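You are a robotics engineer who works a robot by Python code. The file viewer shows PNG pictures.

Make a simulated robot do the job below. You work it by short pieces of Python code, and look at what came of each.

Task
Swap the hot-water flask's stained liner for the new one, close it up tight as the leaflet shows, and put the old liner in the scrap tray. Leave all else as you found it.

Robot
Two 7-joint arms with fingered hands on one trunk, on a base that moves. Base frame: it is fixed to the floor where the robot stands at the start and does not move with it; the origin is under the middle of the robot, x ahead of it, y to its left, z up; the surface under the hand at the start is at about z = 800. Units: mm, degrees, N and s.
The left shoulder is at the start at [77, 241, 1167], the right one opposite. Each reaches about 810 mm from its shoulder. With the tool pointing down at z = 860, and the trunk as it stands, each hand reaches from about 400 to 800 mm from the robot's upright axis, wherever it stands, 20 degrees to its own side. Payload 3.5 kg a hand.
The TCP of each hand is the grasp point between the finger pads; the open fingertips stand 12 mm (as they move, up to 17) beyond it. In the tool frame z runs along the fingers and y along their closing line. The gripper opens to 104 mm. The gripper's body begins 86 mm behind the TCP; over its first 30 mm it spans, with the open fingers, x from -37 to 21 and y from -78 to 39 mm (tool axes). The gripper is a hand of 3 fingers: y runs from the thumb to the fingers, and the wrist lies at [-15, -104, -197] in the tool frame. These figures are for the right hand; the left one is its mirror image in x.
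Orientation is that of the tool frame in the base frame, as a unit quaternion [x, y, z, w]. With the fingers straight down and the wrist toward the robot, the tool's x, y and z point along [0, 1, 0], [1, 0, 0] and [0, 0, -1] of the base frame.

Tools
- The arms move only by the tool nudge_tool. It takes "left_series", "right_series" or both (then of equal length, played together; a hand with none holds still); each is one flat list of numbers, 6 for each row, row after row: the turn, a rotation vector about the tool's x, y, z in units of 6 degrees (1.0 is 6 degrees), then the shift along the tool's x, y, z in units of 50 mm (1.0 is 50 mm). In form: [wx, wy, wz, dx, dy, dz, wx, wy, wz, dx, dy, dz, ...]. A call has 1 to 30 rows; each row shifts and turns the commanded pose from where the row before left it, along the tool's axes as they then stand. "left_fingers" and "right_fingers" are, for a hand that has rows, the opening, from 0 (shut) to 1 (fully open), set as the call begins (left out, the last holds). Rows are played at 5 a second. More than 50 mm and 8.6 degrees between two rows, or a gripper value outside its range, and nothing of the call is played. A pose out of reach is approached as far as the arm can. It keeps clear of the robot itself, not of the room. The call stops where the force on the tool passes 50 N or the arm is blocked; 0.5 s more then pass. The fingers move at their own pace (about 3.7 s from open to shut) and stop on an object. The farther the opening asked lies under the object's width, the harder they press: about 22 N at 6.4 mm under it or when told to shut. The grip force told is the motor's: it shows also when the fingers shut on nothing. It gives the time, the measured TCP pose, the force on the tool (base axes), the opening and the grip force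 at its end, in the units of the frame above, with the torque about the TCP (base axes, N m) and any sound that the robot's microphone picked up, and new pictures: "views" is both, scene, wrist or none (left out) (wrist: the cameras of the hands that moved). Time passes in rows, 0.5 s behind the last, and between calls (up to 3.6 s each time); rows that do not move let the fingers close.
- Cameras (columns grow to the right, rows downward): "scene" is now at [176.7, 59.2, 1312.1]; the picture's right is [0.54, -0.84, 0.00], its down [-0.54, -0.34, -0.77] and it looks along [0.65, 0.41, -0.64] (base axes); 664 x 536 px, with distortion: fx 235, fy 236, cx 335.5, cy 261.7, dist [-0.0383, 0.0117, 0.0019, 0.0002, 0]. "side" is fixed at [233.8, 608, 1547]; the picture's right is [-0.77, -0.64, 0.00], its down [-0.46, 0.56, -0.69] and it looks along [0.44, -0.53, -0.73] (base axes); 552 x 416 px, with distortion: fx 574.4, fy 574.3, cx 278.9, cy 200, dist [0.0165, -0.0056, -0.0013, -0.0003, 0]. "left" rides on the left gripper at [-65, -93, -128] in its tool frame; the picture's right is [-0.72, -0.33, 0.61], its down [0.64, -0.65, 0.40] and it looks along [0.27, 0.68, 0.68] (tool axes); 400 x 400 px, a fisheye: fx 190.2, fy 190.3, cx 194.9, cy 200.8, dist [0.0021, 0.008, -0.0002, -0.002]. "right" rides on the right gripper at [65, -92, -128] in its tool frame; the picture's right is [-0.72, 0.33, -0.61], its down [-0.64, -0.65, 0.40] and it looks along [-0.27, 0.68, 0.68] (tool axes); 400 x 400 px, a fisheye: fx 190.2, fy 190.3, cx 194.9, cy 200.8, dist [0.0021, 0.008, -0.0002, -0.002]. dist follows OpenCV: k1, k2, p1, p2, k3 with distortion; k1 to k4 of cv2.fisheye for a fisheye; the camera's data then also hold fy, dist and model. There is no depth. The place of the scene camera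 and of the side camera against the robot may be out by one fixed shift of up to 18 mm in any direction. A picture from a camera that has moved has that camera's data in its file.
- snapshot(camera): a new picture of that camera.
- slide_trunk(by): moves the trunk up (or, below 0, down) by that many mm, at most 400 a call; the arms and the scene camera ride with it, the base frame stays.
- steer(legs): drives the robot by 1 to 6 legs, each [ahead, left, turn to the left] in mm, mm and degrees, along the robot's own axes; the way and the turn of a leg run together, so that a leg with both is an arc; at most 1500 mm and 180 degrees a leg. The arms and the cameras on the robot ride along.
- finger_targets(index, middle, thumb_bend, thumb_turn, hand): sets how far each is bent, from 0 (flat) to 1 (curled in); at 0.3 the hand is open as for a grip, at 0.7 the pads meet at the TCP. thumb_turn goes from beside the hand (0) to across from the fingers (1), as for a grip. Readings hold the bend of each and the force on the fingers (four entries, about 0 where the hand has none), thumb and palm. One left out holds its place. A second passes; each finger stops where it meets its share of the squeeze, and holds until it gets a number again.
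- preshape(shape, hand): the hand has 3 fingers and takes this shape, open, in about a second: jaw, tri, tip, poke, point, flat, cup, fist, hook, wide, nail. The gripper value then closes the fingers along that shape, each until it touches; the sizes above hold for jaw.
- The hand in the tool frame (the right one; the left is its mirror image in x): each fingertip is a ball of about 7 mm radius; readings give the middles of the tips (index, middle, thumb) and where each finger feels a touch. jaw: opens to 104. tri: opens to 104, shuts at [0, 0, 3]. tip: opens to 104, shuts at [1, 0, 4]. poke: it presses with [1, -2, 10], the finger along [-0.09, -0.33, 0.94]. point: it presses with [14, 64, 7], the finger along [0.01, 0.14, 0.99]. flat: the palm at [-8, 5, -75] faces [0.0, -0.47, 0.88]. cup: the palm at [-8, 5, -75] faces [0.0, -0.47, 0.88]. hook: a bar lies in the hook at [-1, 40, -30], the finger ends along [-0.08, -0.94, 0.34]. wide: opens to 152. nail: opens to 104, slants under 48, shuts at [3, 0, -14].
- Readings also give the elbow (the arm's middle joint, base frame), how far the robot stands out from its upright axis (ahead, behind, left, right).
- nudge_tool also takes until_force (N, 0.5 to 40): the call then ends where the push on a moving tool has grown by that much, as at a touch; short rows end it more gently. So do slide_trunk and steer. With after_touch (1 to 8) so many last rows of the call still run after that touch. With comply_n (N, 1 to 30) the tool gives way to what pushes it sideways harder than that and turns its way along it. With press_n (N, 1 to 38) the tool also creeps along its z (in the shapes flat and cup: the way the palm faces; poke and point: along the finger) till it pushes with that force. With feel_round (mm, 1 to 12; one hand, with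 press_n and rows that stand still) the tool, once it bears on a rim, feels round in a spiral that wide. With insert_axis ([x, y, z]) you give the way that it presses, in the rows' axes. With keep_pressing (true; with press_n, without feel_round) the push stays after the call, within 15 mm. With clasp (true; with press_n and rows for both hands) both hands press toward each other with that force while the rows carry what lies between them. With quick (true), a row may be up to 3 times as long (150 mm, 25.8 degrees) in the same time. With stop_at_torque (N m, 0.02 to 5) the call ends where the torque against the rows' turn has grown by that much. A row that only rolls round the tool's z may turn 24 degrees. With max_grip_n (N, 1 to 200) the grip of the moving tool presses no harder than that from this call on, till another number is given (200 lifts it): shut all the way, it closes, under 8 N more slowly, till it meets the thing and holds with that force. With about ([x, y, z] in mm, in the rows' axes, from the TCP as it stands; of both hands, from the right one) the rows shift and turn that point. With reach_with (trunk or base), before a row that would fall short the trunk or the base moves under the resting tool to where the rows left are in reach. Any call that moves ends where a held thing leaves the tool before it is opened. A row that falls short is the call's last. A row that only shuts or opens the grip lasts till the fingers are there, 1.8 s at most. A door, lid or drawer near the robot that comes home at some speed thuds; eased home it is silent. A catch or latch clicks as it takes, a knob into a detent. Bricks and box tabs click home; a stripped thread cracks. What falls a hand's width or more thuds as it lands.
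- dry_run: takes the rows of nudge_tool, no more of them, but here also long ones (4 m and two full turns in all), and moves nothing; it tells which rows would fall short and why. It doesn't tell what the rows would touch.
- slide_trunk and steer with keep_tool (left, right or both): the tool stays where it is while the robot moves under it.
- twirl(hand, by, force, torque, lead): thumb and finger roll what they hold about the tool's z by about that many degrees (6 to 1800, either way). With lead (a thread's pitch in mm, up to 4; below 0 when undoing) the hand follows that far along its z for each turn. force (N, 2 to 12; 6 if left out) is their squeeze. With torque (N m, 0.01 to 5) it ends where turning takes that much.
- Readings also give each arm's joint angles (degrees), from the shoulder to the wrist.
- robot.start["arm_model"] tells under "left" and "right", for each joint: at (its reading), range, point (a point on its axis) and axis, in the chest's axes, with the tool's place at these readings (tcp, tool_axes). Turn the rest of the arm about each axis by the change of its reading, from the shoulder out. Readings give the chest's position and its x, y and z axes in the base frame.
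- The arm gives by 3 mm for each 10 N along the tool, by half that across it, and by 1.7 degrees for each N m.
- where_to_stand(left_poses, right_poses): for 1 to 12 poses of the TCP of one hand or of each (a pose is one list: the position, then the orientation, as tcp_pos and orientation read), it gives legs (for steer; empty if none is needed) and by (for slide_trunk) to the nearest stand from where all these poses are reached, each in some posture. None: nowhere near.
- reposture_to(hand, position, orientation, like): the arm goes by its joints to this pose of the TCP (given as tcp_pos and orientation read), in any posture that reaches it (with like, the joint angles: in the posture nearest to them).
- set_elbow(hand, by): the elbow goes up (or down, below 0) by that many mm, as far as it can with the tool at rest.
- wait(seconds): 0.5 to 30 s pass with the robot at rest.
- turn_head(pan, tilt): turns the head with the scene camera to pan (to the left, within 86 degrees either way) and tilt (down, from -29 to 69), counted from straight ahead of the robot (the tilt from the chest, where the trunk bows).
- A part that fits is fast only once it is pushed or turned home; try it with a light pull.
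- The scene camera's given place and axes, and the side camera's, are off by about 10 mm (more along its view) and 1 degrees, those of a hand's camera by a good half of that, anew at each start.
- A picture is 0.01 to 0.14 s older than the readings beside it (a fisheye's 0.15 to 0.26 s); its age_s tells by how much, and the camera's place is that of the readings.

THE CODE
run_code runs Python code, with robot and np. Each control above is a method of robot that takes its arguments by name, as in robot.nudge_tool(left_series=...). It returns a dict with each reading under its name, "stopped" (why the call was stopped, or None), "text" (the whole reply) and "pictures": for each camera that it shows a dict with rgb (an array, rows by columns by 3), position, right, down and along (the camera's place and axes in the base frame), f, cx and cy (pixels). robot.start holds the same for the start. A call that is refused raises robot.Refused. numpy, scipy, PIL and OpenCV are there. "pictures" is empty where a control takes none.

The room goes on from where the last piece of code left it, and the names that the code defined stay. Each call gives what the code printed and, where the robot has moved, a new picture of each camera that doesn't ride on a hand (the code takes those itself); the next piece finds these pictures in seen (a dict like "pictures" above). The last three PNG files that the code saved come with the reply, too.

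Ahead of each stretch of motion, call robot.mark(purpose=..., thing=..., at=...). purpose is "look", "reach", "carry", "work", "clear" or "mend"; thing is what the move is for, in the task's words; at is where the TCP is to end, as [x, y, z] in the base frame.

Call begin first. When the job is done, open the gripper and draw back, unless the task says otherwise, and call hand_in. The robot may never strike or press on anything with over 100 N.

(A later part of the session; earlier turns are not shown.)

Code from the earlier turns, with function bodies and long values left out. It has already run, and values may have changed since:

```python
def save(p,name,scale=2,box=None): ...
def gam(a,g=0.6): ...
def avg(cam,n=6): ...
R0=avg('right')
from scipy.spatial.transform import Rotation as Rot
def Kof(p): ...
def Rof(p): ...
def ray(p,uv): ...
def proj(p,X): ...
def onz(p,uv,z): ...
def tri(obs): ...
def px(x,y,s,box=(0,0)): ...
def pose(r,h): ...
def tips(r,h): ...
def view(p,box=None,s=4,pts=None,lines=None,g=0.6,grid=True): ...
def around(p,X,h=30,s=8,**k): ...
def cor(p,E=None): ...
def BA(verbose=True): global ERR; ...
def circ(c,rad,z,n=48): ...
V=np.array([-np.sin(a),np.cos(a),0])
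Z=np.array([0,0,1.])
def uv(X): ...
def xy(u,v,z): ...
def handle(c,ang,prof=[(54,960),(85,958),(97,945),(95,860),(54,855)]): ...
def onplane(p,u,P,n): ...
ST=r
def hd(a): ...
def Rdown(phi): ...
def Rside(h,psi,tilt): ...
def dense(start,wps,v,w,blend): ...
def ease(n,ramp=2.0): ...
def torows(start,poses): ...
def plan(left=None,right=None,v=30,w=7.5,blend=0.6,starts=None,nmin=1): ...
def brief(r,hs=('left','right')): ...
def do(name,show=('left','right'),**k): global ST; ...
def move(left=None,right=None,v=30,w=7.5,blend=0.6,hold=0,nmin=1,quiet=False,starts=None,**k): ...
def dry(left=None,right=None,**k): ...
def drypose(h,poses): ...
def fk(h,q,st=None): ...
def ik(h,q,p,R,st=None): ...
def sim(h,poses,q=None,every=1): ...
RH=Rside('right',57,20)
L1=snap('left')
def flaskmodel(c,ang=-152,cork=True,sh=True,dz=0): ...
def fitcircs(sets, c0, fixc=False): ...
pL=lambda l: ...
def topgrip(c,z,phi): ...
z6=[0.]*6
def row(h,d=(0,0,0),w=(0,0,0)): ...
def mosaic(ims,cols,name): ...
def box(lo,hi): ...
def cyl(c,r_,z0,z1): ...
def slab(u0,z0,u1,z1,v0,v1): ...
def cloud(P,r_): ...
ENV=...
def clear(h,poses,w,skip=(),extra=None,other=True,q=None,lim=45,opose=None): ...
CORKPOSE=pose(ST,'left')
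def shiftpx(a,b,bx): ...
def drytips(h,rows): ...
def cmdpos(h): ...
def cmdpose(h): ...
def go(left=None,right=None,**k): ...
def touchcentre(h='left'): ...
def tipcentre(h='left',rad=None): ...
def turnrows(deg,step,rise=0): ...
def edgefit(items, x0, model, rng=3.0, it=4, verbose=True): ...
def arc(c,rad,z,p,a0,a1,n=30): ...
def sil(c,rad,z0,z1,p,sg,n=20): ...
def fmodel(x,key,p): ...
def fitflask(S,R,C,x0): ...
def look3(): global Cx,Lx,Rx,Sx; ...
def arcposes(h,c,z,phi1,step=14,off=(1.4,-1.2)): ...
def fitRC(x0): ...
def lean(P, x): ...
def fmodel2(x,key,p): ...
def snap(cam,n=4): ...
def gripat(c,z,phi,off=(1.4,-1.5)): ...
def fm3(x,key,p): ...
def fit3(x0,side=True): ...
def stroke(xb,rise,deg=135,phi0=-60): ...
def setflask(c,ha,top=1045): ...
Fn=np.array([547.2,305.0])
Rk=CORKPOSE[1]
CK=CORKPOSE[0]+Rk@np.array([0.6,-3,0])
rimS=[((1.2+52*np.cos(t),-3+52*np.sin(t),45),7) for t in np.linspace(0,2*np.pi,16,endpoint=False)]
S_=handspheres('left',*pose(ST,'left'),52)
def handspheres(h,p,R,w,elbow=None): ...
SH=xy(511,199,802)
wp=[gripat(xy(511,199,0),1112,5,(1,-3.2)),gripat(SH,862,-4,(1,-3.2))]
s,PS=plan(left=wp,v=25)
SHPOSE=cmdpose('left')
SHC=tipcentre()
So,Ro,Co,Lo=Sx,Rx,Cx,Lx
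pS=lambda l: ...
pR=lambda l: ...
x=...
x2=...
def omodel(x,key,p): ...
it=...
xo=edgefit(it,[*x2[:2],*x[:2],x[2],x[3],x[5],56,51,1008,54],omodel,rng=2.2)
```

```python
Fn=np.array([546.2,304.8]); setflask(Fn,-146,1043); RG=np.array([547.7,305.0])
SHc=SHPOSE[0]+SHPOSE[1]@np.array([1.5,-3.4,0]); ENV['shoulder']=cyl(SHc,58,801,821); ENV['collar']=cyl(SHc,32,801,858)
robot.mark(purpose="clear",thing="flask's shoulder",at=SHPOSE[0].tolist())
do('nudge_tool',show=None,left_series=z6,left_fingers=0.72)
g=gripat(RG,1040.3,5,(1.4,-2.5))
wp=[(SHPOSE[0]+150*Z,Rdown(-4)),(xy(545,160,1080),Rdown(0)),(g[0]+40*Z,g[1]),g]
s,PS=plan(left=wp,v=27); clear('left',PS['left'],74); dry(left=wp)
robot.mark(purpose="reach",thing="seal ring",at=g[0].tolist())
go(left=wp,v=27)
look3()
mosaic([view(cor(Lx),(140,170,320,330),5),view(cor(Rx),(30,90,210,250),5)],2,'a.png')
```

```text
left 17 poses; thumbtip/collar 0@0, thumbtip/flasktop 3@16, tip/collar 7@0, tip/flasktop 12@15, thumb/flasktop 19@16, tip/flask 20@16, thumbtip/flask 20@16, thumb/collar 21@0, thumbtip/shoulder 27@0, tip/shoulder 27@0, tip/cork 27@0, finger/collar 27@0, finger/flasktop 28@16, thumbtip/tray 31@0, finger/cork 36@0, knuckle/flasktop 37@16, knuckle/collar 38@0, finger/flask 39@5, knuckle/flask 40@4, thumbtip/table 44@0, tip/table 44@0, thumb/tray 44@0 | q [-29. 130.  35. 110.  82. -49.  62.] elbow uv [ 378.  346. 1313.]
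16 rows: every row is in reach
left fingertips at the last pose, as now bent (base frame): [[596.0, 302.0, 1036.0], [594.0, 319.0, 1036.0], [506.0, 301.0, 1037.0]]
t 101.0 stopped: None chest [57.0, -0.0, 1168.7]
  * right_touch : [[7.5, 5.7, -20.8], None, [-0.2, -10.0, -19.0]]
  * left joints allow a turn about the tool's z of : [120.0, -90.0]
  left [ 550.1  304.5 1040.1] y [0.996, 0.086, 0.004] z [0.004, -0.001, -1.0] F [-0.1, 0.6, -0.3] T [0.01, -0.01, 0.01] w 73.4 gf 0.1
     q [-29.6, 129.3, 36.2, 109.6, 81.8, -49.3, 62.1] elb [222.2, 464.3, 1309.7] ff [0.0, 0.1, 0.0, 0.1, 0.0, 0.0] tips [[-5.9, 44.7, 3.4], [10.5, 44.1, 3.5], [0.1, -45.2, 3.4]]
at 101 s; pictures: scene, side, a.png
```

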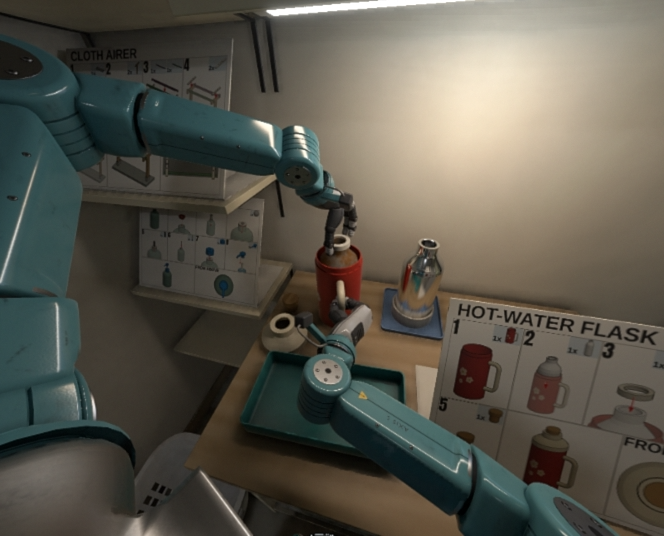

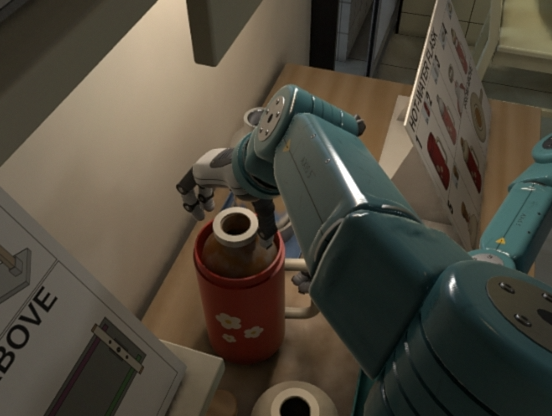

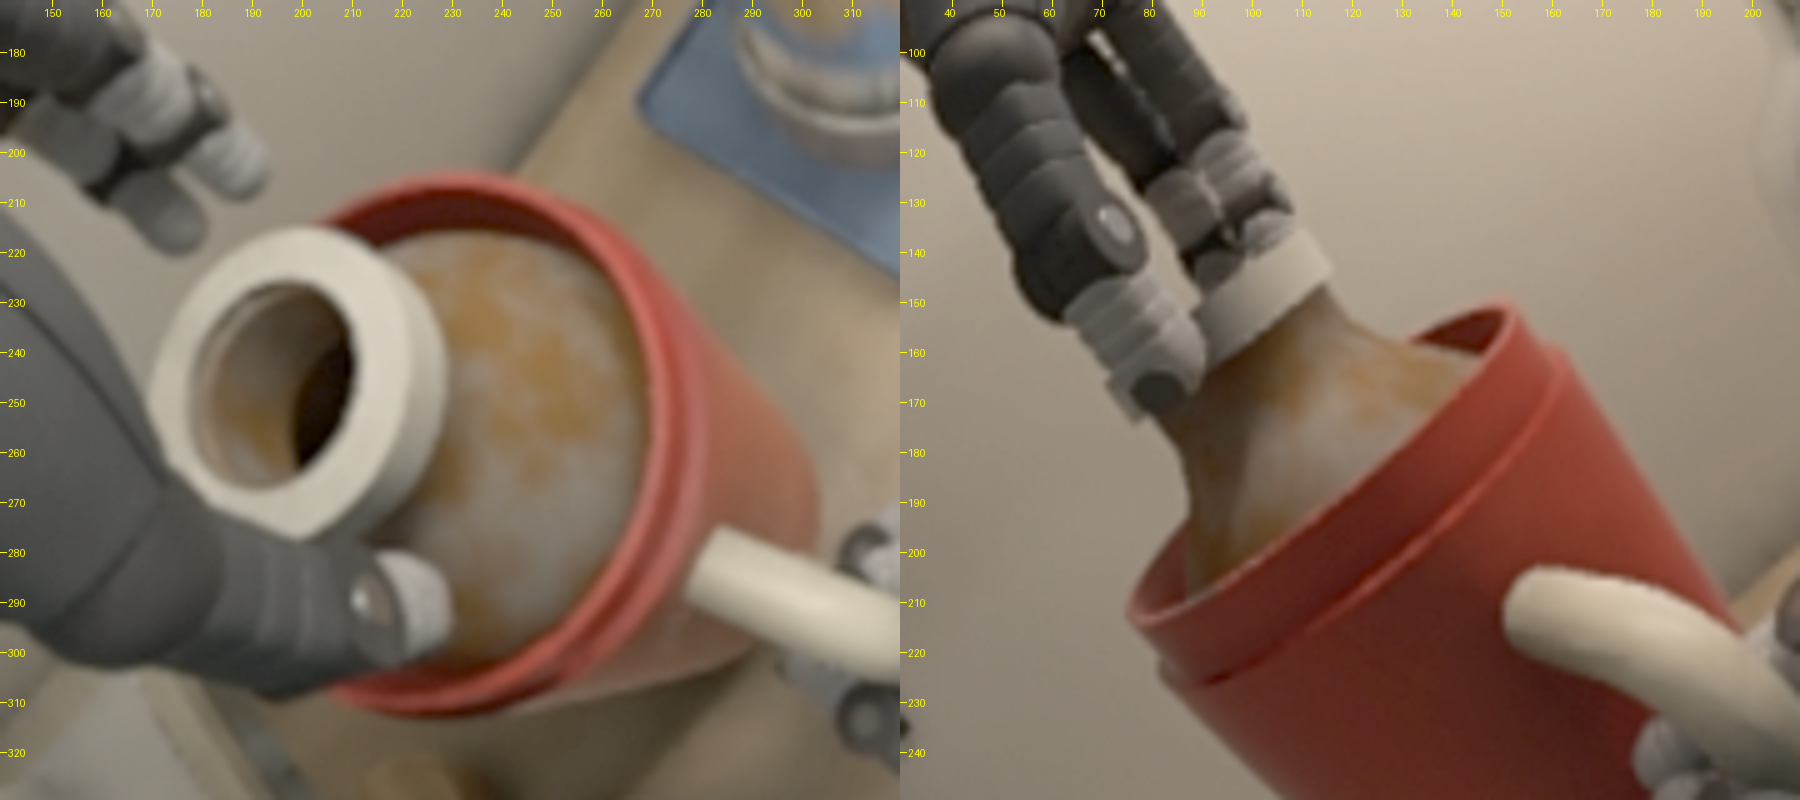

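```python
Lring0=Lx;Rring0=Rx
do('nudge_tool',show=('left',),left_series=z6*5,left_fingers=0,max_grip_n=12)
RINGGRIP=cmdpose('left'); print(RINGGRIP[0],tipcentre(),touchcentre()); Lring1=snap('left')
robot.mark(purpose="work",thing="seal ring",at=(RINGGRIP[0]+15*Z).tolist())
do('nudge_tool',show=('left',),left_series=row('left',(0,0,2.5))*6+z6*2,until_force=8)
look3()
mosaic([view(cor(Lx),(140,170,320,330),5),view(cor(Rx),(30,90,210,250),5)],2,'a.png')
```

```text
t 103.4 stopped: None chest [56.9, -0.0, 1168.7]
  * left_mean force : [-0.22, 0.04, 0.07]
  * left_touch : [[-6.6, 23.4, 3.4], [9.9, 22.3, 4.2], [-1.1, -27.3, 2.7]]
  * right_mean force : [0.01, 0.22, -0.1]
  * right_touch : [[8.6, 6.1, -21.3], None, [0.0, -9.0, -19.0]]
  * left joints allow a turn about the tool's z of : [120.0, -90.0]
  left [ 549.9  304.7 1040.4] y [0.996, 0.086, 0.004] z [0.004, -0.001, -1.0] F [0.2, -0.1, 0.2] T [0.0, -0.03, -0.01] w 43.9 gf 12.4
     q [-29.5, 129.2, 36.2, 109.6, 81.8, -49.4, 62.1] elb [221.5, 464.7, 1311.4] ff [7.7, 3.8, 0.0, 0.0, 12.1, 0.0] tips [[-6.1, 27.8, 5.1], [11.6, 26.8, 3.5], [-0.2, -32.8, 2.9]]
[ 551.   303.7 1040.8] (array([ 547.1,  305.7, 1036.8]), array([ 1.3, -2.7,  3.6])) (array([ 548.4,  304.6, 1037. ]), np.float64(25.794861718965773), array([ 0. , -1.5,  3.4]))
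t 105.2 stopped: None chest [56.9, 0.1, 1168.7]
  * left_mean force : [0.29, 0.36, 0.0]
  * left_touch : [[-6.0, 22.7, 3.8], [10.2, 22.2, 4.6], [-1.1, -27.1, 3.3]]
  * right_mean force : [-0.09, 0.33, -0.01]
  * right_touch : [[8.0, 6.2, -20.8], None, [0.5, -8.3, -18.6]]
  * left joints allow a turn about the tool's z of : [120.0, -80.0]
  left [ 551.8  302.8 1055.2] y [0.996, 0.086, 0.004] z [0.004, -0.001, -1.0] F [0.0, -0.6, -0.4] T [0.02, -0.01, -0.01] w 44.0 gf 12.1
     q [-28.2, 129.7, 37.0, 108.6, 84.5, -50.6, 60.1] elb [220.0, 463.1, 1315.6] ff [7.8, 4.2, 0.0, 0.0, 11.9, 0.1] tips [[-6.1, 27.8, 5.1], [11.6, 26.8, 3.5], [-0.2, -32.8, 2.9]]
at 105 s; pictures: scene, side, a.png
```

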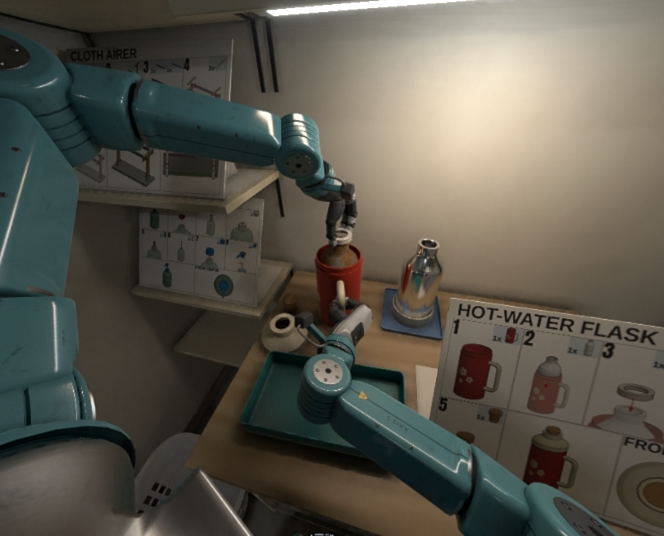

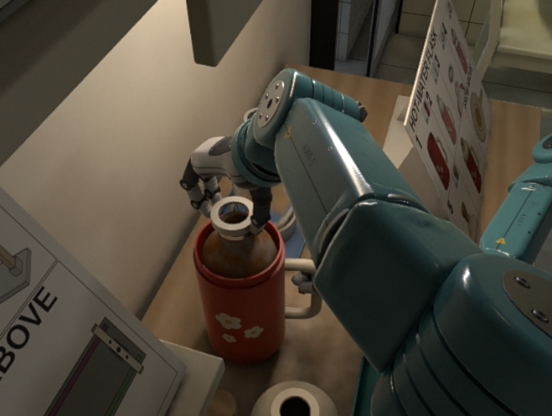

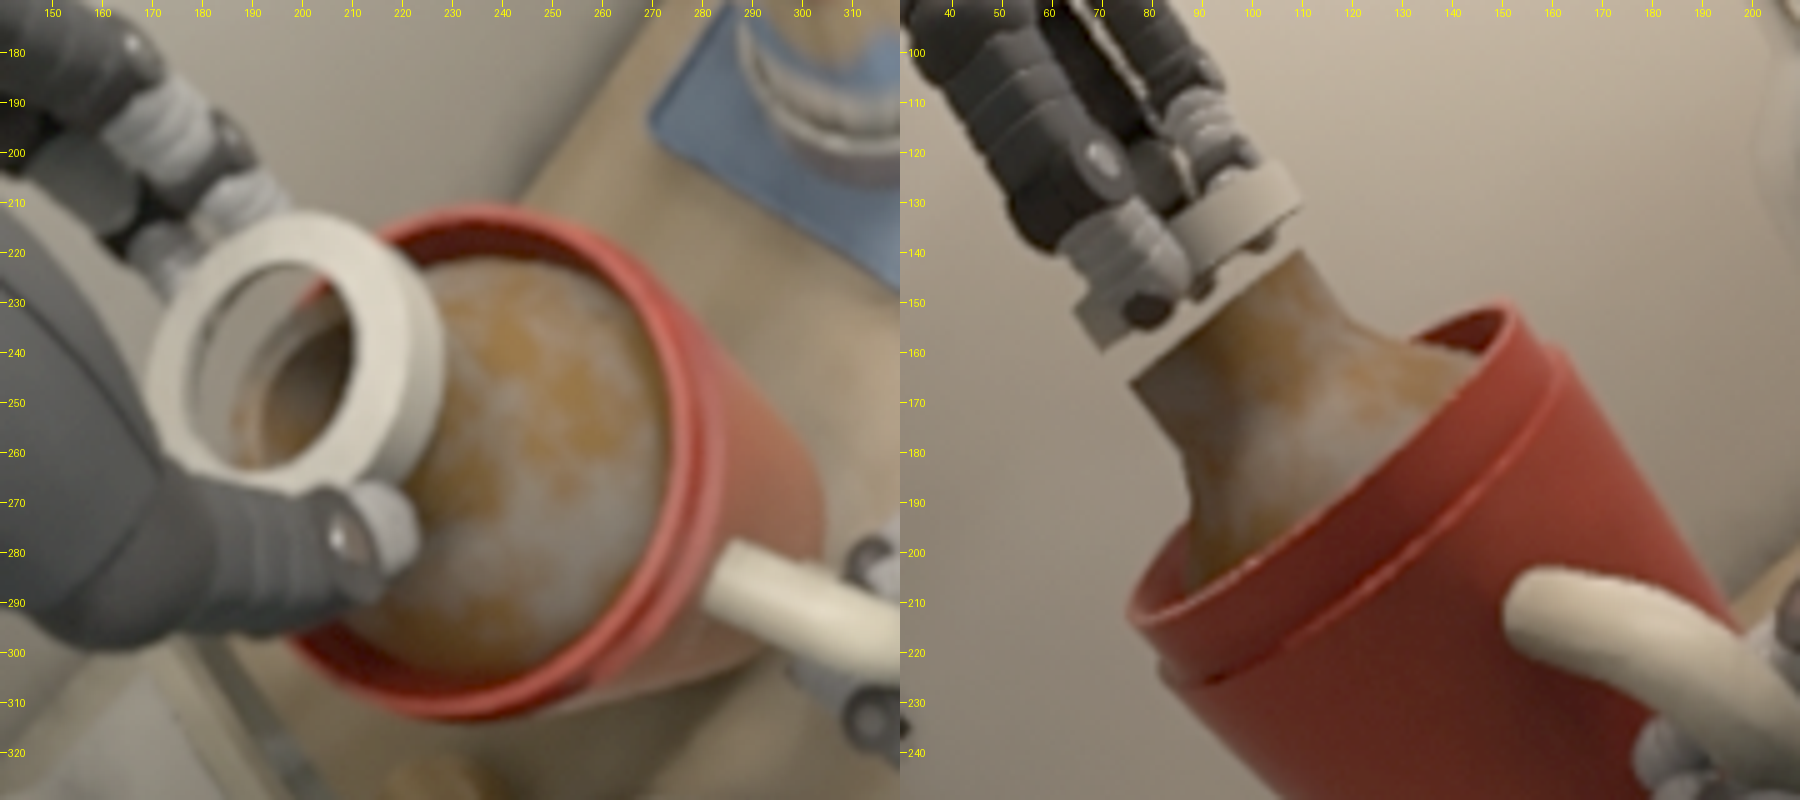

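```python
Rneck=Rx
g=gripat(SHc,877,-4,(1.3,-2.5))
ringS=[((1.3+22*np.cos(t),-2.5+22*np.sin(t),4),6) for t in np.linspace(0,2*np.pi,10,endpoint=False)]
wp=[(xy(590,115,1072),Rdown(2)),(xy(520,190,1050),Rdown(-4)),g]
s,PS=plan(left=wp,v=27); clear('left',PS['left'],46,extra=ringS); dry(left=wp)
robot.mark(purpose="carry",thing="seal ring",at=(g[0]-8*Z).tolist())
go(left=wp,v=27)
do('nudge_tool',show=('left',),left_series=row('left',(0,0,-2))*7,until_force=2)
RINGPOSE=cmdpose('left'); print(RINGPOSE[0],tipcentre(),SHc)
look3()
mosaic([view(cor(Lx),(140,170,320,330),5),view(cor(Rx),(80,290,220,400),6.4)],2,'a.png')
```

```text
left 15 poses; thumbtip/flasktop 2@0, tip/flasktop 3@0, held/flasktop 4@0, thumbtip/collar 7@14, tip/collar 7@14, held/collar 9@14, thumb/flasktop 31@0, finger/flasktop 32@0, thumb/collar 35@14, finger/collar 35@14, thumbtip/flask 37@0, tip/flask 37@0, held/flask 39@0, knuckle/flask 42@10, tip/cork 42@14, tip/shoulder 44@14, thumbtip/shoulder 44@14, finger/flask 45@9 | q [-14.  61.  18. 133.  49. -69.  27.] elbow uv [ 233.  454. 1027.]
14 rows: every row is in reach
left fingertips at the last pose, as now bent (base frame): [[429.0, 367.0, 874.0], [429.0, 385.0, 874.0], [369.0, 377.0, 875.0]]
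t 108.5 stopped: None chest [57.5, 0.2, 1169.1]
  * left_touch : [[-5.7, 23.8, 4.2], [9.4, 21.9, 3.8], [-1.6, -27.7, 3.2]]
  * right_touch : [[7.2, 5.9, -21.3], None, [0.4, -9.2, -20.0]]
  * left joints allow a turn about the tool's z of : [210.0, -60.0]
  left [403.9 373.1 876.6] y [0.998, -0.066, -0.006] z [-0.006, 0.003, -1.0] F [-0.6, -0.5, 0.4] T [-0.02, 0.0, 0.0] w 43.7 gf 12.4
     q [-14.8, 63.6, 17.1, 132.5, 48.7, -67.0, 29.3] elb [49.5, 513.5, 1038.2] ff [8.1, 4.3, 0.1, 0.0, 12.0, 0.1] tips [[-6.1, 27.8, 5.1], [10.5, 27.4, 3.6], [-0.2, -32.8, 2.9]]
t 110.4 stopped: stopped in row 7 (left hand): the force on the tool changed by as much as was asked; the commanded pose now lies on the row's line, as far along as the tool got chest [57.5, 0.2, 1169.1]
  * left_touch : [[-5.0, 23.6, 3.9], [9.8, 21.7, 5.0], [-0.9, -27.7, 3.2]]
  * right_touch : [[7.9, 6.6, -21.1], None, [-0.1, -8.8, -19.3]]
  * left joints allow a turn about the tool's z of : [210.0, -60.0]
  * stopped in row 7 (left hand) : the force on the tool changed by as much as was asked; the commanded pose now lies on the row's line, as far along as the tool got
  left [403.6 374.3 867.4] y [0.998, -0.066, -0.003] z [-0.003, 0.003, -1.0] F [-0.9, 0.1, 0.8] T [-0.01, 0.0, 0.0] w 43.7 gf 12.1
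     q [-15.1, 62.8, 15.9, 131.8, 47.3, -65.8, 28.9] elb [47.2, 512.2, 1035.3] ff [8.0, 4.6, 0.0, 0.1, 12.2, 0.0] tips [[-6.1, 27.8, 5.1], [10.5, 27.4, 3.6], [-0.2, -32.8, 2.9]]
[402.8 373.3 867.3] (array([401.1, 375.5, 863.8]), array([ 1. , -2.6,  3.6])) [400.6 375.  852.3]
at 110 s; pictures: scene, side, a.png
```

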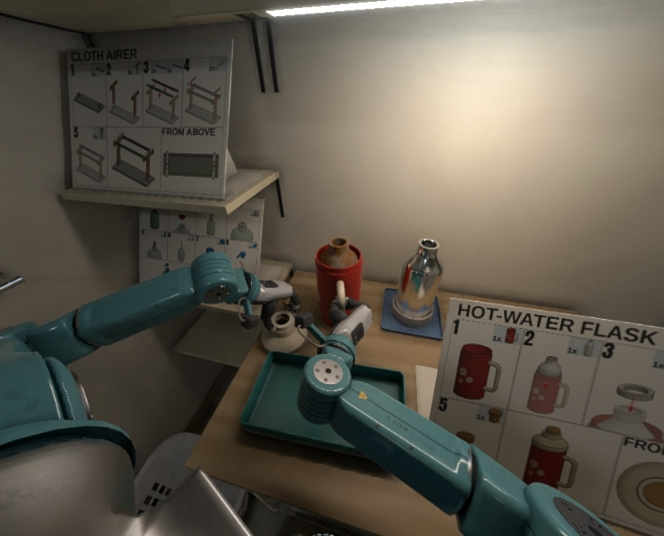

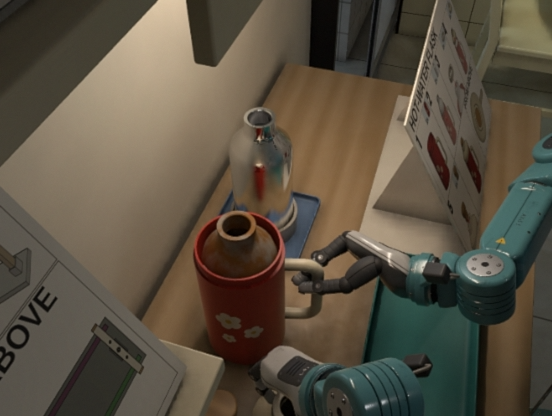

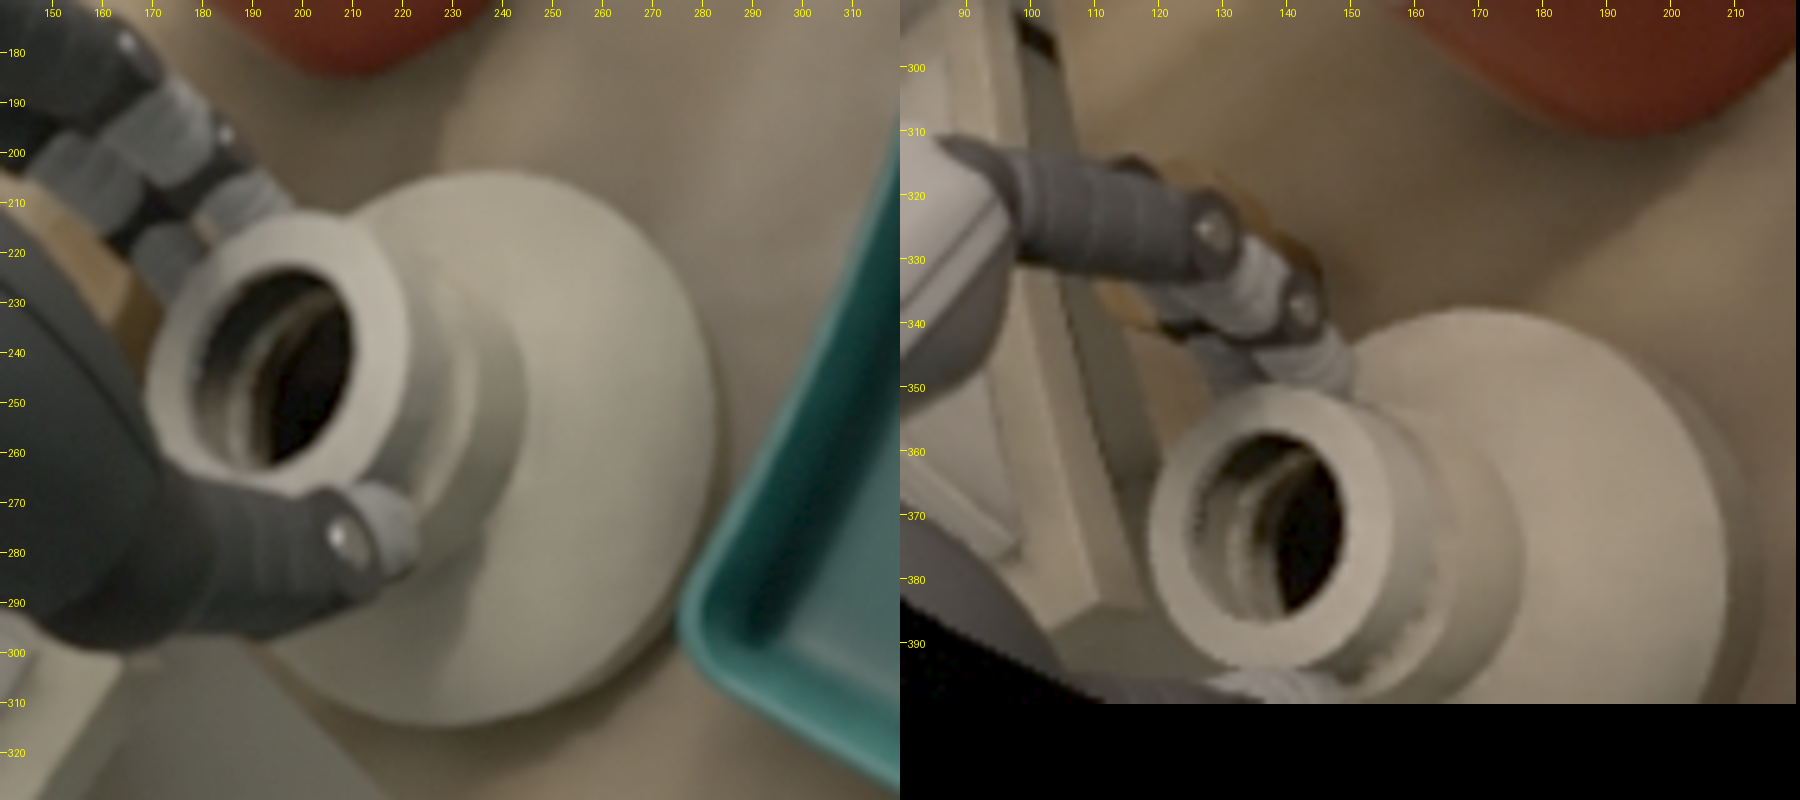

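```python
Sn,Rn,Cn=Sx,Rx,Cx
def nmodel(x,key,p):
    c=x[:2]
    return {'out':lambda:arc(c,x[2],x[3],p,-175,175,50),'in':lambda:arc(c,x[4],x[3],p,-175,175,40),'top':lambda:arc(c,x[2],x[3],p,-70,70),'l':lambda:sil(c,x[2],x[3]-12,x[3]-2,p,-1,8),'r':lambda:sil(c,x[2],x[3]-12,x[3]-2,p,1,8)}[key]()
it=[(Sn,'out'),(Sn,'in'),(Rn,'top'),(Rn,'l'),(Rn,'r'),(Cn,'in')]
xn=edgefit(it,[548,304.5,22.5,1039.5,16.5],nmodel,rng=2.2)
it2=[(Sn,'out'),(Sn,'in'),(Rn,'top'),(Rn,'r'),(Cn,'in'),(L1,'out'),(L1,'in'),(R0,'out'),(R0,'in')]
xn2=edgefit(it2,[657.6,133.6,22.5,1037.5,16.5],nmodel,rng=1.8)
def profile(c,prof,p): return [np.concatenate([sil(np.array(c[:2]),r_,z,z,p,sg,1) for r_,z in zip(np.interp(np.linspace(0,len(prof)-1,60),range(len(prof)),[a for a,b in prof]),np.interp(np.linspace(0,len(prof)-1,60),range(len(prof)),[b for a,b in prof]))]) for sg in(-1,1)]
LP=[(22.5,0),(22.5,-17),(46,-48),(46,-200)]
mosaic([view(cor(Rn),(65,125,165,225),9,lines=profile(xn,[(a,b+xn[3]) for a,b in LP],Rn)),view(cor(Rn),(185,70,285,170),9,lines=profile(xn2,[(a,b+xn2[3]) for a,b in LP],Rn)),
 view(cor(Sn),(185,190,285,290),9,lines=[nmodel(xn,k,Sn) for k in('in','out')]),view(cor(Sn),(210,100,310,200),9,lines=[nmodel(xn2,k,Sn) for k in('in','out')]+profile(xn2,[(a,b+xn2[3]) for a,b in LP],Sn))],2,'a.png')
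```

```text
fit [547.14, 304.48, 23.21, 1039.68, 16.55] med 0.2 n 177
fit [659.0, 133.18, 23.07, 1036.36, 16.83] med 0.4 n 333
at 110 s; pictures: a.png
```

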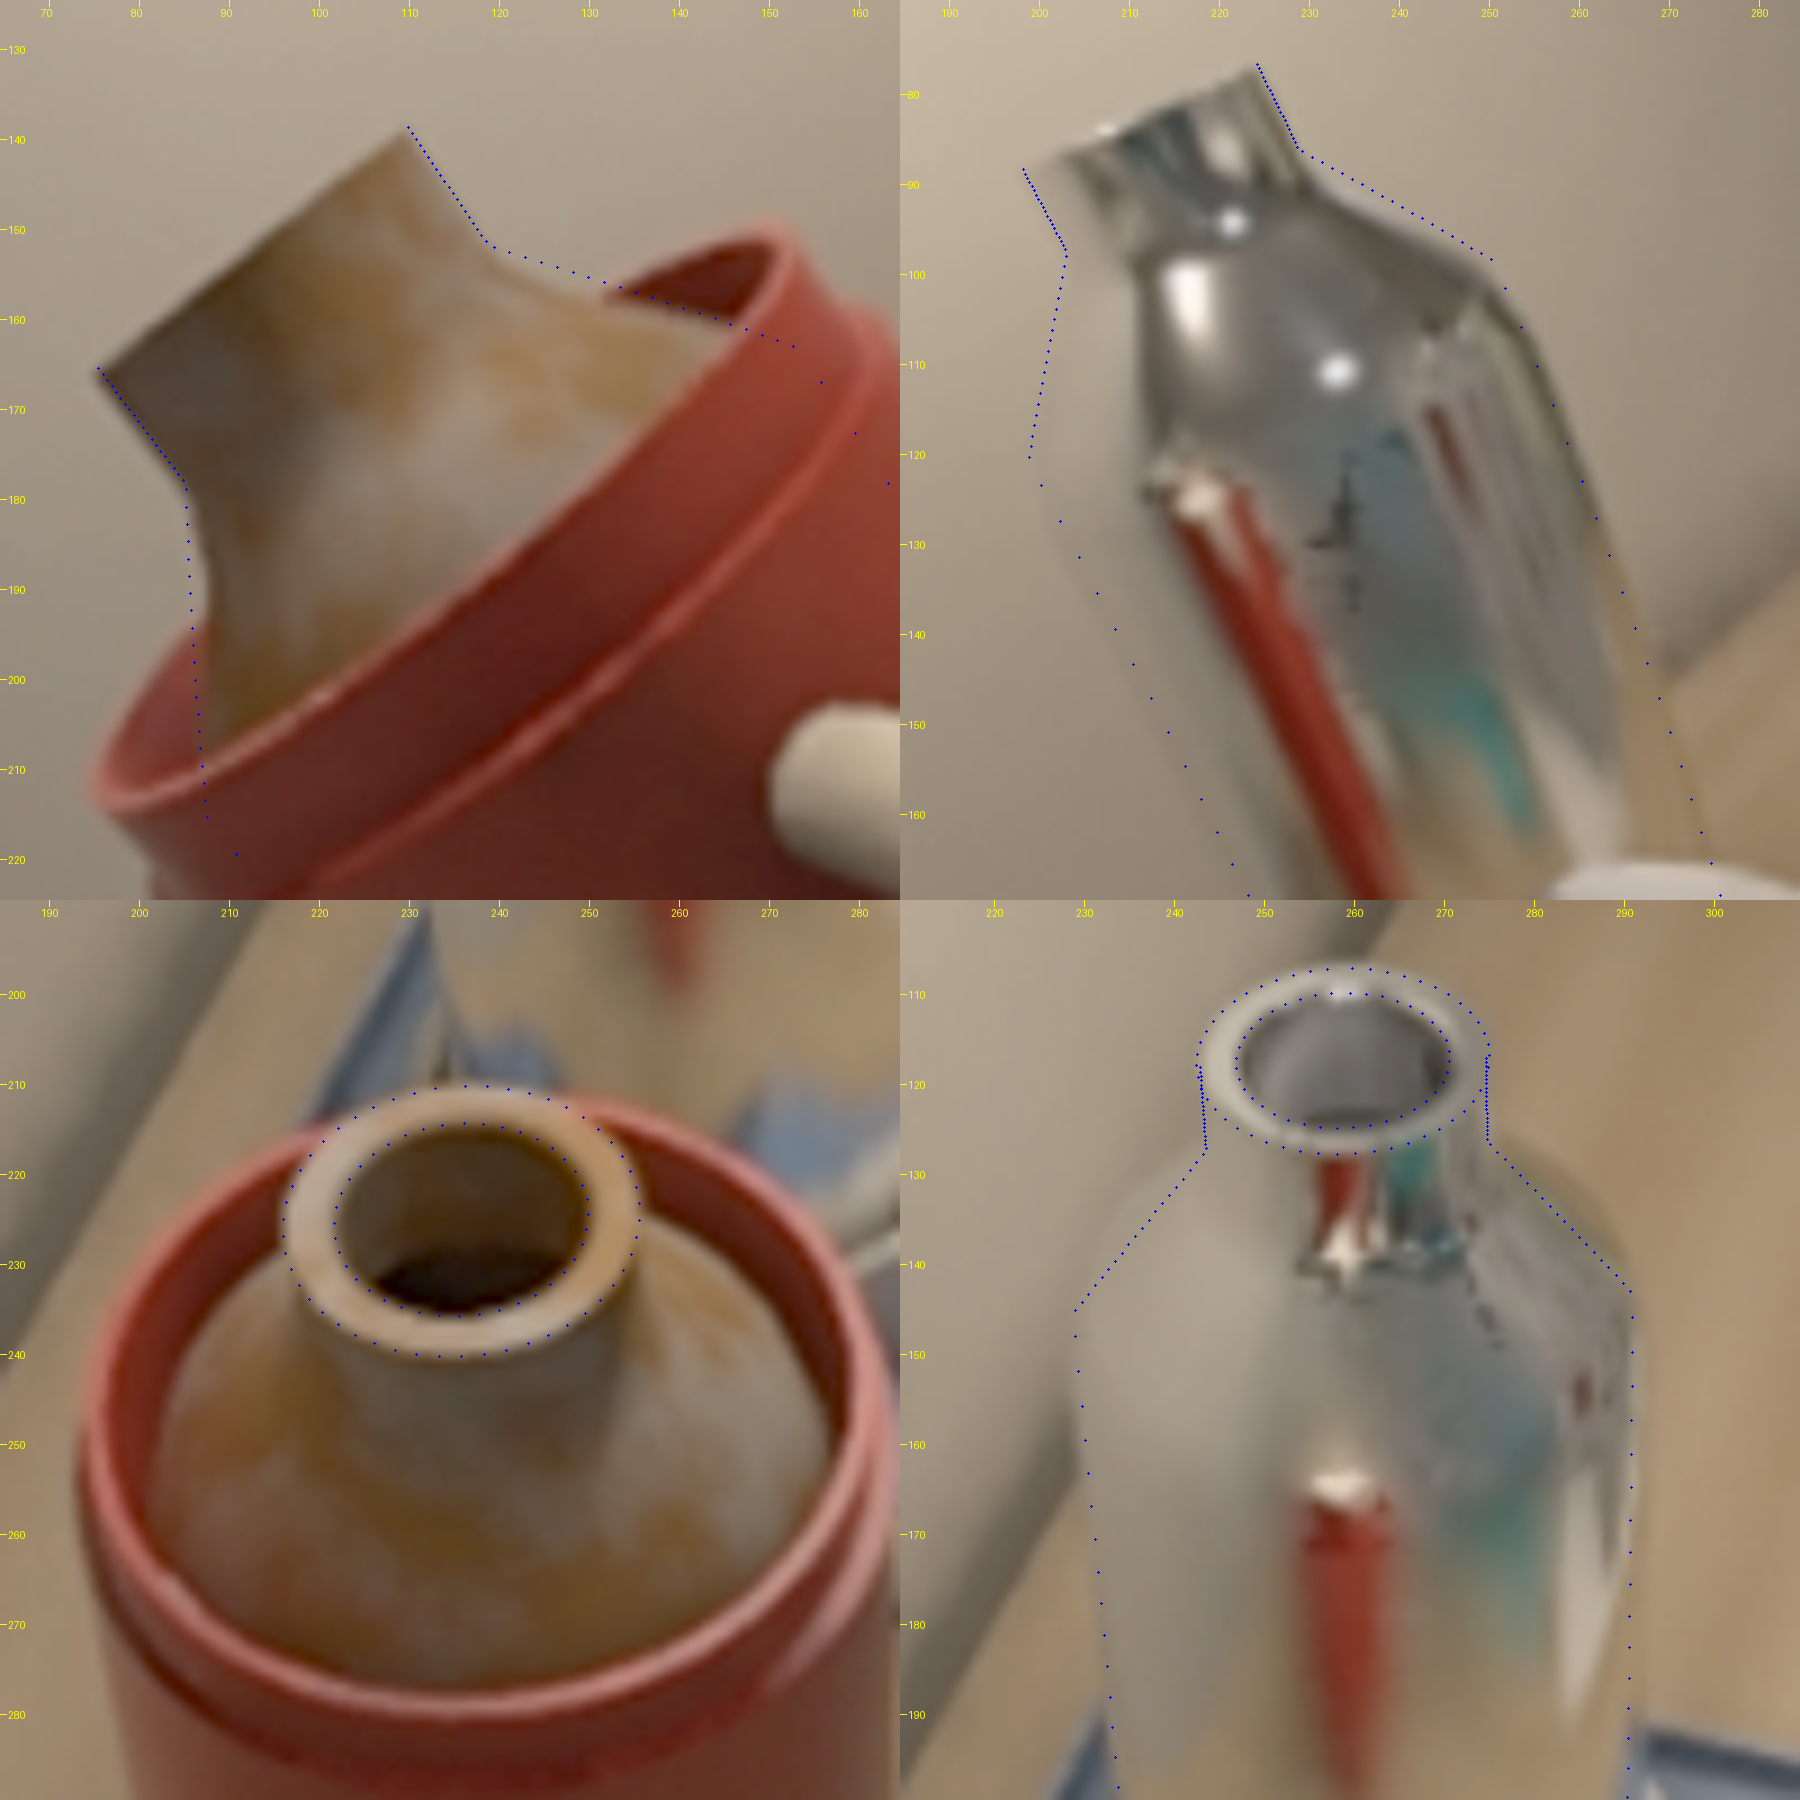

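```python
N=xn2[:2].copy(); ENV['new']=cyl(N,48,804,995); ENV['newneck']=cyl(N,24,990,1037); ENV['flasktop']=cyl(xn[:2],24,1000,1040); ENV['collar']=cyl(SHc,31,801,869)
GOFF=np.array([0.5,-2.6,3.6]); RL=Rside('left',-42,45)
def neckgrip(c,top,R=RL): return (np.array([c[0],c[1],top-9.8])-R@GOFF,R)
def rotabout(P,pt,axis,deg,shift=(0,0,0)):
    Q=Rot.from_rotvec(np.array(axis)*np.radians(deg)).as_matrix(); return (pt+Q@(P[0]-pt)+np.array(shift,float),Q@P[1])
gO=neckgrip(xn[:2],xn[3])
wp=[(RINGPOSE[0]+110*Z,Rdown(-6)),(xy(540,170,1075),Rside('left',-60,62)),(gO[0]-45*RL[:,2],RL),gO]
s,PS=plan(left=wp,v=27); q=clear('left',PS['left'],72); dry(left=wp)
def linerS(P,c,top): return [(P[1].T@(np.array([c[0],c[1],top-d])-P[0]),47) for d in (55,90,125,160,187)]
LS=linerS(gO,xn[:2],xn[3])
up1=(gO[0]+172*Z,RL); up2=rotabout(up1,np.array([*xn[:2],985.]),V,-5,42*Z)
HOc=xy(490,50,0); HO=neckgrip(HOc,1250)
s,PS2=plan(left=[up1,up2,HO],starts={'left':gO},v=20); q2=clear('left',PS2['left'],40,q=q,extra=LS,skip=('flask','flasktop','handle','table'))
sim('left',PS2['left'],q,4)
drypose('left',wp+[up1,up2,HO])
for psi,tl in[(60,0),(70,0),(60,15),(70,15),(80,10)]:
    R=Rside('right',psi,tl); P=HOc+1120*Z; back=pose(ST,'right')[0]-60*RH[:,2]
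    seq=[(back,RH),(P-75*R[:,2],R),(P,R),(xy(400,50,1000),Rside('right',100,60)),(xy(374,50,850),Rdown(24.3))]
    print(psi,tl); drypose('right',seq); sim('right',seq)
```

```text
left 18 poses; thumbtip/collar 0@0, tip/flask 6@17, thumbtip/flasktop 7@17, tip/collar 7@0, tip/flasktop 14@16, thumbtip/flask 14@17, thumb/flasktop 18@17, finger/flask 24@17, thumb/collar 24@0, finger/flasktop 28@17, finger/collar 30@0, knuckle/flasktop 31@17, tip/cork 32@0, thumb/flask 33@17, palm/flasktop 36@17, thumbtip/tray 40@0, knuckle/flask 41@17, palm/shelfUp 41@9, tip/shoulder 41@0, thumbtip/shoulder 41@0, knuckle/collar 42@0 | q [-26. 114.  25. 129.  35. -49. 149.] elbow uv [ 353.  409. 1260.]
17 rows: every row is in reach
left fingertips at the last pose, as now bent (base frame): [[570.0, 323.0, 1035.0], [560.0, 330.0, 1023.0], [525.0, 281.0, 1031.0]]
left 19 poses; held/o_tip 18@1, held/o_thumbtip 26@4, cam/valance 34@10, held/o_cam 37@18, held/o_palm 38@18, held/o_finger 38@5, held/o_thumb 44@18 | q [ 14. 126.  37. 136.  91. -65. 133.] elbow uv [ 254.  410. 1358.]
0 tcp [ 622.5   82.6 1037.9] err 0.1 q [-25. 114.  25. 129.  37. -49. 148.] elbow [ 351.6  409.9 1262.1] wrist [ 462.4  171.2 1166.7]
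4 tcp [ 622.5   82.6 1110. ] err 0.0 q [-12. 117.  25. 127.  55. -50. 136.] elbow [ 330.2  412.  1292.6] wrist [ 462.5  171.2 1238.8]
8 tcp [ 622.2   82.6 1189.4] err 0.0 q [ -3. 121.  28. 121.  74. -51. 124.] elbow [ 309.6  405.8 1324.8] wrist [ 462.1  171.2 1318. ]
12 tcp [ 585.1   77.8 1245.3] err 0.0 q [  6. 122.  31. 124.  79. -57. 123.] elbow [ 284.3  412.  1337.6] wrist [ 416.2  166.4 1362.2]
16 tcp [ 508.4   57.6 1243.6] err 0.0 q [ 13. 125.  35. 134.  88. -64. 131.] elbow [ 259.7  411.7 1353.1] wrist [ 346.8  146.2 1370.2]
18 tcp [ 491.4   53.1 1243.1] err 0.1 q [ 14. 126.  37. 136.  91. -65. 133.] elbow [ 253.7  410.3 1357.8] wrist [ 331.4  141.7 1371.8]
every row is in reach
left fingertips at the last pose, as now bent (base frame): [[458.0, 248.0, 1245.0], [449.0, 255.0, 1233.0], [414.0, 206.0, 1241.0]]
60 0
right hand would fall short: row 2, 3 (row 2: the arm would meet the robot's body; short by 90.0 mm and 10.0 degrees; another posture of the arm reaches the last pose; with reach_with the robot looks for a place from which the rows are in reach)
right fingertips at the last pose, as now bent (base frame): [[329.0, 193.0, 845.0], [335.0, 176.0, 848.0], [324.0, 183.0, 849.0]]
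0 tcp [494.8  31.6 950.1] err 0.1 q [ 56.  -9. -89.  98. -25. -87. 155.] elbow [ 210.  -261.6  966.1] wrist [ 278.9    7.1 1003.4]
1 tcp [ 431.1    3.6 1120. ] err 0.0 q [ 62.  -5. -83. 125. -31. -97. 152.] elbow [ 225.2 -290.6  988.8] wrist [ 211.4  -36.3 1104.9]
2 tcp [ 490.   50. 1120.] err 0.0 q [ 64. -13. -81. 106. -29. -88. 156.] elbow [ 240.  -250.1 1006.3] wrist [ 270.4   10.  1104.9]
3 tcp [ 400.   50. 1000.] err 0.0 q [ 80.  -6. -78. 115.  34. -92. 108.] elbow [ 266.8 -303.4 1075. ] wrist [ 274.9  -38.  1163.3]
4 tcp [374.  50. 850.] err 0.0 q [  79.  -16. -100.   99.   33.  -90.   93.] elbow [ 267.8 -249.  1064.2] wrist [ 270.3   30.4 1047.3]
70 0
every row is in reach
right fingertips at the last pose, as now bent (base frame): [[329.0, 193.0, 845.0], [335.0, 175.0, 848.0], [324.0, 183.0, 849.0]]
0 tcp [494.8  31.6 950.1] err 0.1 q [ 56.  -9. -89.  98. -25. -87. 155.] elbow [ 210.  -261.6  966.1] wrist [ 278.9    7.1 1003.4]
1 tcp [ 440.    -5.9 1120. ] err 0.0 q [ 64.   4. -80. 128. -22. -82. 154.] elbow [ 216.6 -340.5  995.3] wrist [ 230.7  -83.4 1104.9]
2 tcp [ 490.   50. 1120.] err 0.0 q [ 66.  -7. -80. 111. -22. -76. 156.] elbow [ 239.1 -287.  1008.7] wrist [ 280.6  -27.5 1104.9]
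3 tcp [ 400.   50. 1000.] err 0.0 q [ 87.  -5. -82. 115.  38. -88. 113.] elbow [ 273.1 -311.7 1104.8] wrist [ 274.9  -38.  1163.3]
4 tcp [374.  50. 850.] err 0.0 q [  85.  -17. -104.   99.   38.  -87.   98.] elbow [ 275.6 -246.3 1089.4] wrist [ 270.3   30.4 1047.3]
60 15
every row is in reach
right fingertips at the last pose, as now bent (base frame): [[329.0, 193.0, 845.0], [335.0, 175.0, 848.0], [324.0, 183.0, 849.0]]
0 tcp [494.8  31.6 950.1] err 0.1 q [ 56.  -9. -89.  98. -25. -87. 155.] elbow [ 210.  -261.6  966.1] wrist [ 278.9    7.1 1003.4]
1 tcp [ 433.1    5.2 1139.4] err 0.0 q [  67.  -12.  -73.  125.  -14. -109.  137.] elbow [ 248.  -263.5 1020.6] wrist [ 215.6  -33.  1175.9]
2 tcp [ 490.   50. 1120.] err 0.0 q [ 69. -17. -75. 107. -14. -97. 142.] elbow [ 253.1 -237.4 1030.6] wrist [ 272.6   11.8 1156.5]
3 tcp [ 400.   50. 1000.] err 0.0 q [ 75.  -7. -75. 115.  30. -95. 103.] elbow [ 259.3 -293.4 1050. ] wrist [ 274.9  -38.  1163.3]
4 tcp [374.  50. 850.] err 0.0 q [ 74. -15. -97.  99.  29. -93.  88.] elbow [ 259.1 -249.2 1042.4] wrist [ 270.3   30.4 1047.3]
70 15
every row is in reach
right fingertips at the last pose, as now bent (base frame): [[329.0, 193.0, 845.0], [335.0, 175.0, 848.0], [324.0, 183.0, 849.0]]
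0 tcp [494.8  31.6 950.1] err 0.1 q [ 56.  -9. -89.  98. -25. -87. 155.] elbow [ 210.  -261.6  966.1] wrist [ 278.9    7.1 1003.4]
1 tcp [ 441.7   -4.  1139.4] err 0.1 q [ 69.  -2. -69. 128.  -3. -96. 137.] elbow [ 243.4 -315.3 1025.6] wrist [ 234.2  -79.4 1175.9]
2 tcp [ 490.   50. 1120.] err 0.0 q [ 70. -10. -73. 111.  -6. -86. 140.] elbow [ 252.5 -273.3 1030.2] wrist [ 282.5  -25.4 1156.5]
3 tcp [ 400.   50. 1000.] err 0.0 q [ 79.  -6. -78. 115.  33. -92. 107.] elbow [ 265.6 -301.9 1070.5] wrist [ 274.9  -38.  1163.3]
4 tcp [374.  50. 850.] err 0.0 q [  78.  -16. -100.   99.   33.  -91.   92.] elbow [ 266.4 -249.2 1060.3] wrist [ 270.3   30.4 1047.3]
80 10
every row is in reach
right fingertips at the last pose, as now bent (base frame): [[329.0, 193.0, 845.0], [335.0, 175.0, 848.0], [324.0, 183.0, 849.0]]
0 tcp [494.8  31.6 950.1] err 0.1 q [ 56.  -9. -89.  98. -25. -87. 155.] elbow [ 210.  -261.6  966.1] wrist [ 278.9    7.1 1003.4]
1 tcp [ 451.1  -12.8 1133. ] err 0.0 q [ 71.  10. -71. 129.   3. -74. 143.] elbow [ 224.3 -375.1 1031.4] wrist [ 258.6 -125.1 1152.4]
2 tcp [ 490.   50. 1120.] err 0.0 q [ 71.  -2. -74. 113.  -2. -70. 144.] elbow [ 246.7 -315.9 1032.3] wrist [ 297.5  -62.3 1139.4]
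3 tcp [ 400.   50. 1000.] err 0.0 q [ 88.  -4. -83. 115.  39. -87. 115.] elbow [ 274.2 -313.1 1111.6] wrist [ 274.9  -38.  1163.3]
4 tcp [374.  50. 850.] err 0.0 q [  86.  -17. -105.   99.   39.  -86.   99.] elbow [ 277.  -245.3 1095.1] wrist [ 270.3   30.4 1047.3]
at 110 s; pictures: scene, side
```

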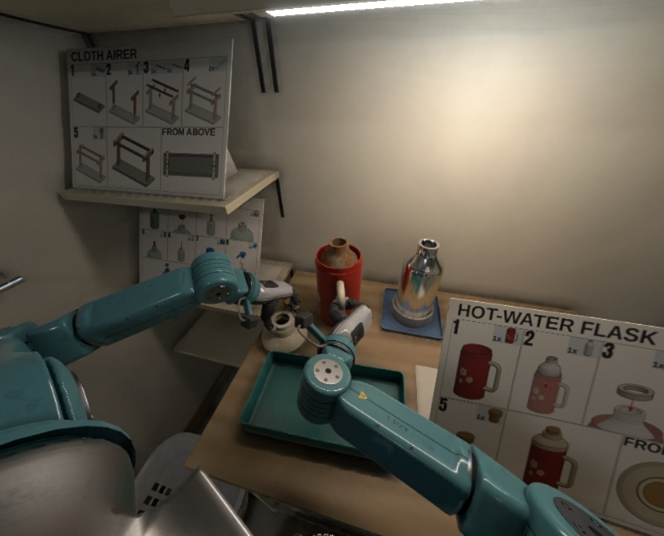

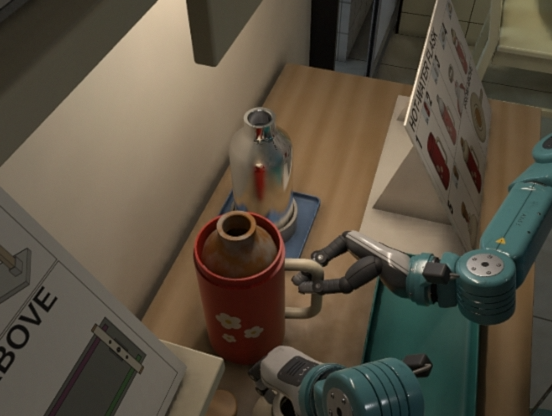

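```python
robot.mark(purpose="clear",thing="seal ring",at=RINGPOSE[0].tolist())
do('nudge_tool',show=None,left_series=z6,left_fingers=0.67)
robot.mark(purpose="reach",thing="stained liner",at=gO[0].tolist())
wp=[(RINGPOSE[0]+110*Z,Rdown(-6)),(xy(540,160,1078),Rside('left',-60,62)),(gO[0]-45*RL[:,2],RL),gO]
go(left=wp,v=26,w=7)
look3()
mosaic([view(cor(Lx),(120,150,320,330),4.5),view(cor(Rx),(20,90,220,270),4.5),view(cor(Rx),(80,290,220,400),6.4),view(cor(Sx),(160,150,340,310),5)],2,'a.png')
print(tips(ST,'left'))
```

```text
t 115.9 stopped: None chest [57.5, 0.2, 1169.3]
  * right_touch : [[8.1, 5.5, -20.6], None, [-0.1, -9.1, -18.5]]
  * left joints allow a turn about the tool's z of : [60.0, -130.0]
  left [ 546.7  307.6 1032.7] y [0.671, 0.741, -0.004] z [0.52, -0.475, -0.709] F [-0.1, 0.3, 0.8] T [-0.03, 0.01, 0.0] w 67.6 gf 0.0
     q [-26.7, 113.8, 25.9, 128.7, 36.0, -49.1, 148.1] elb [176.3, 509.5, 1259.3] ff [0.0, 0.0, 0.0, 0.0, 0.0, 0.0] tips [[-6.2, 41.3, 3.4], [11.2, 41.6, 3.8], [-0.1, -43.3, 3.2]]
[[ 579.5  333.6 1034.5]
 [ 570.7  341.9 1021.9]
 [ 519.3  273.9 1030.7]]
at 116 s; pictures: scene, side, a.png
```

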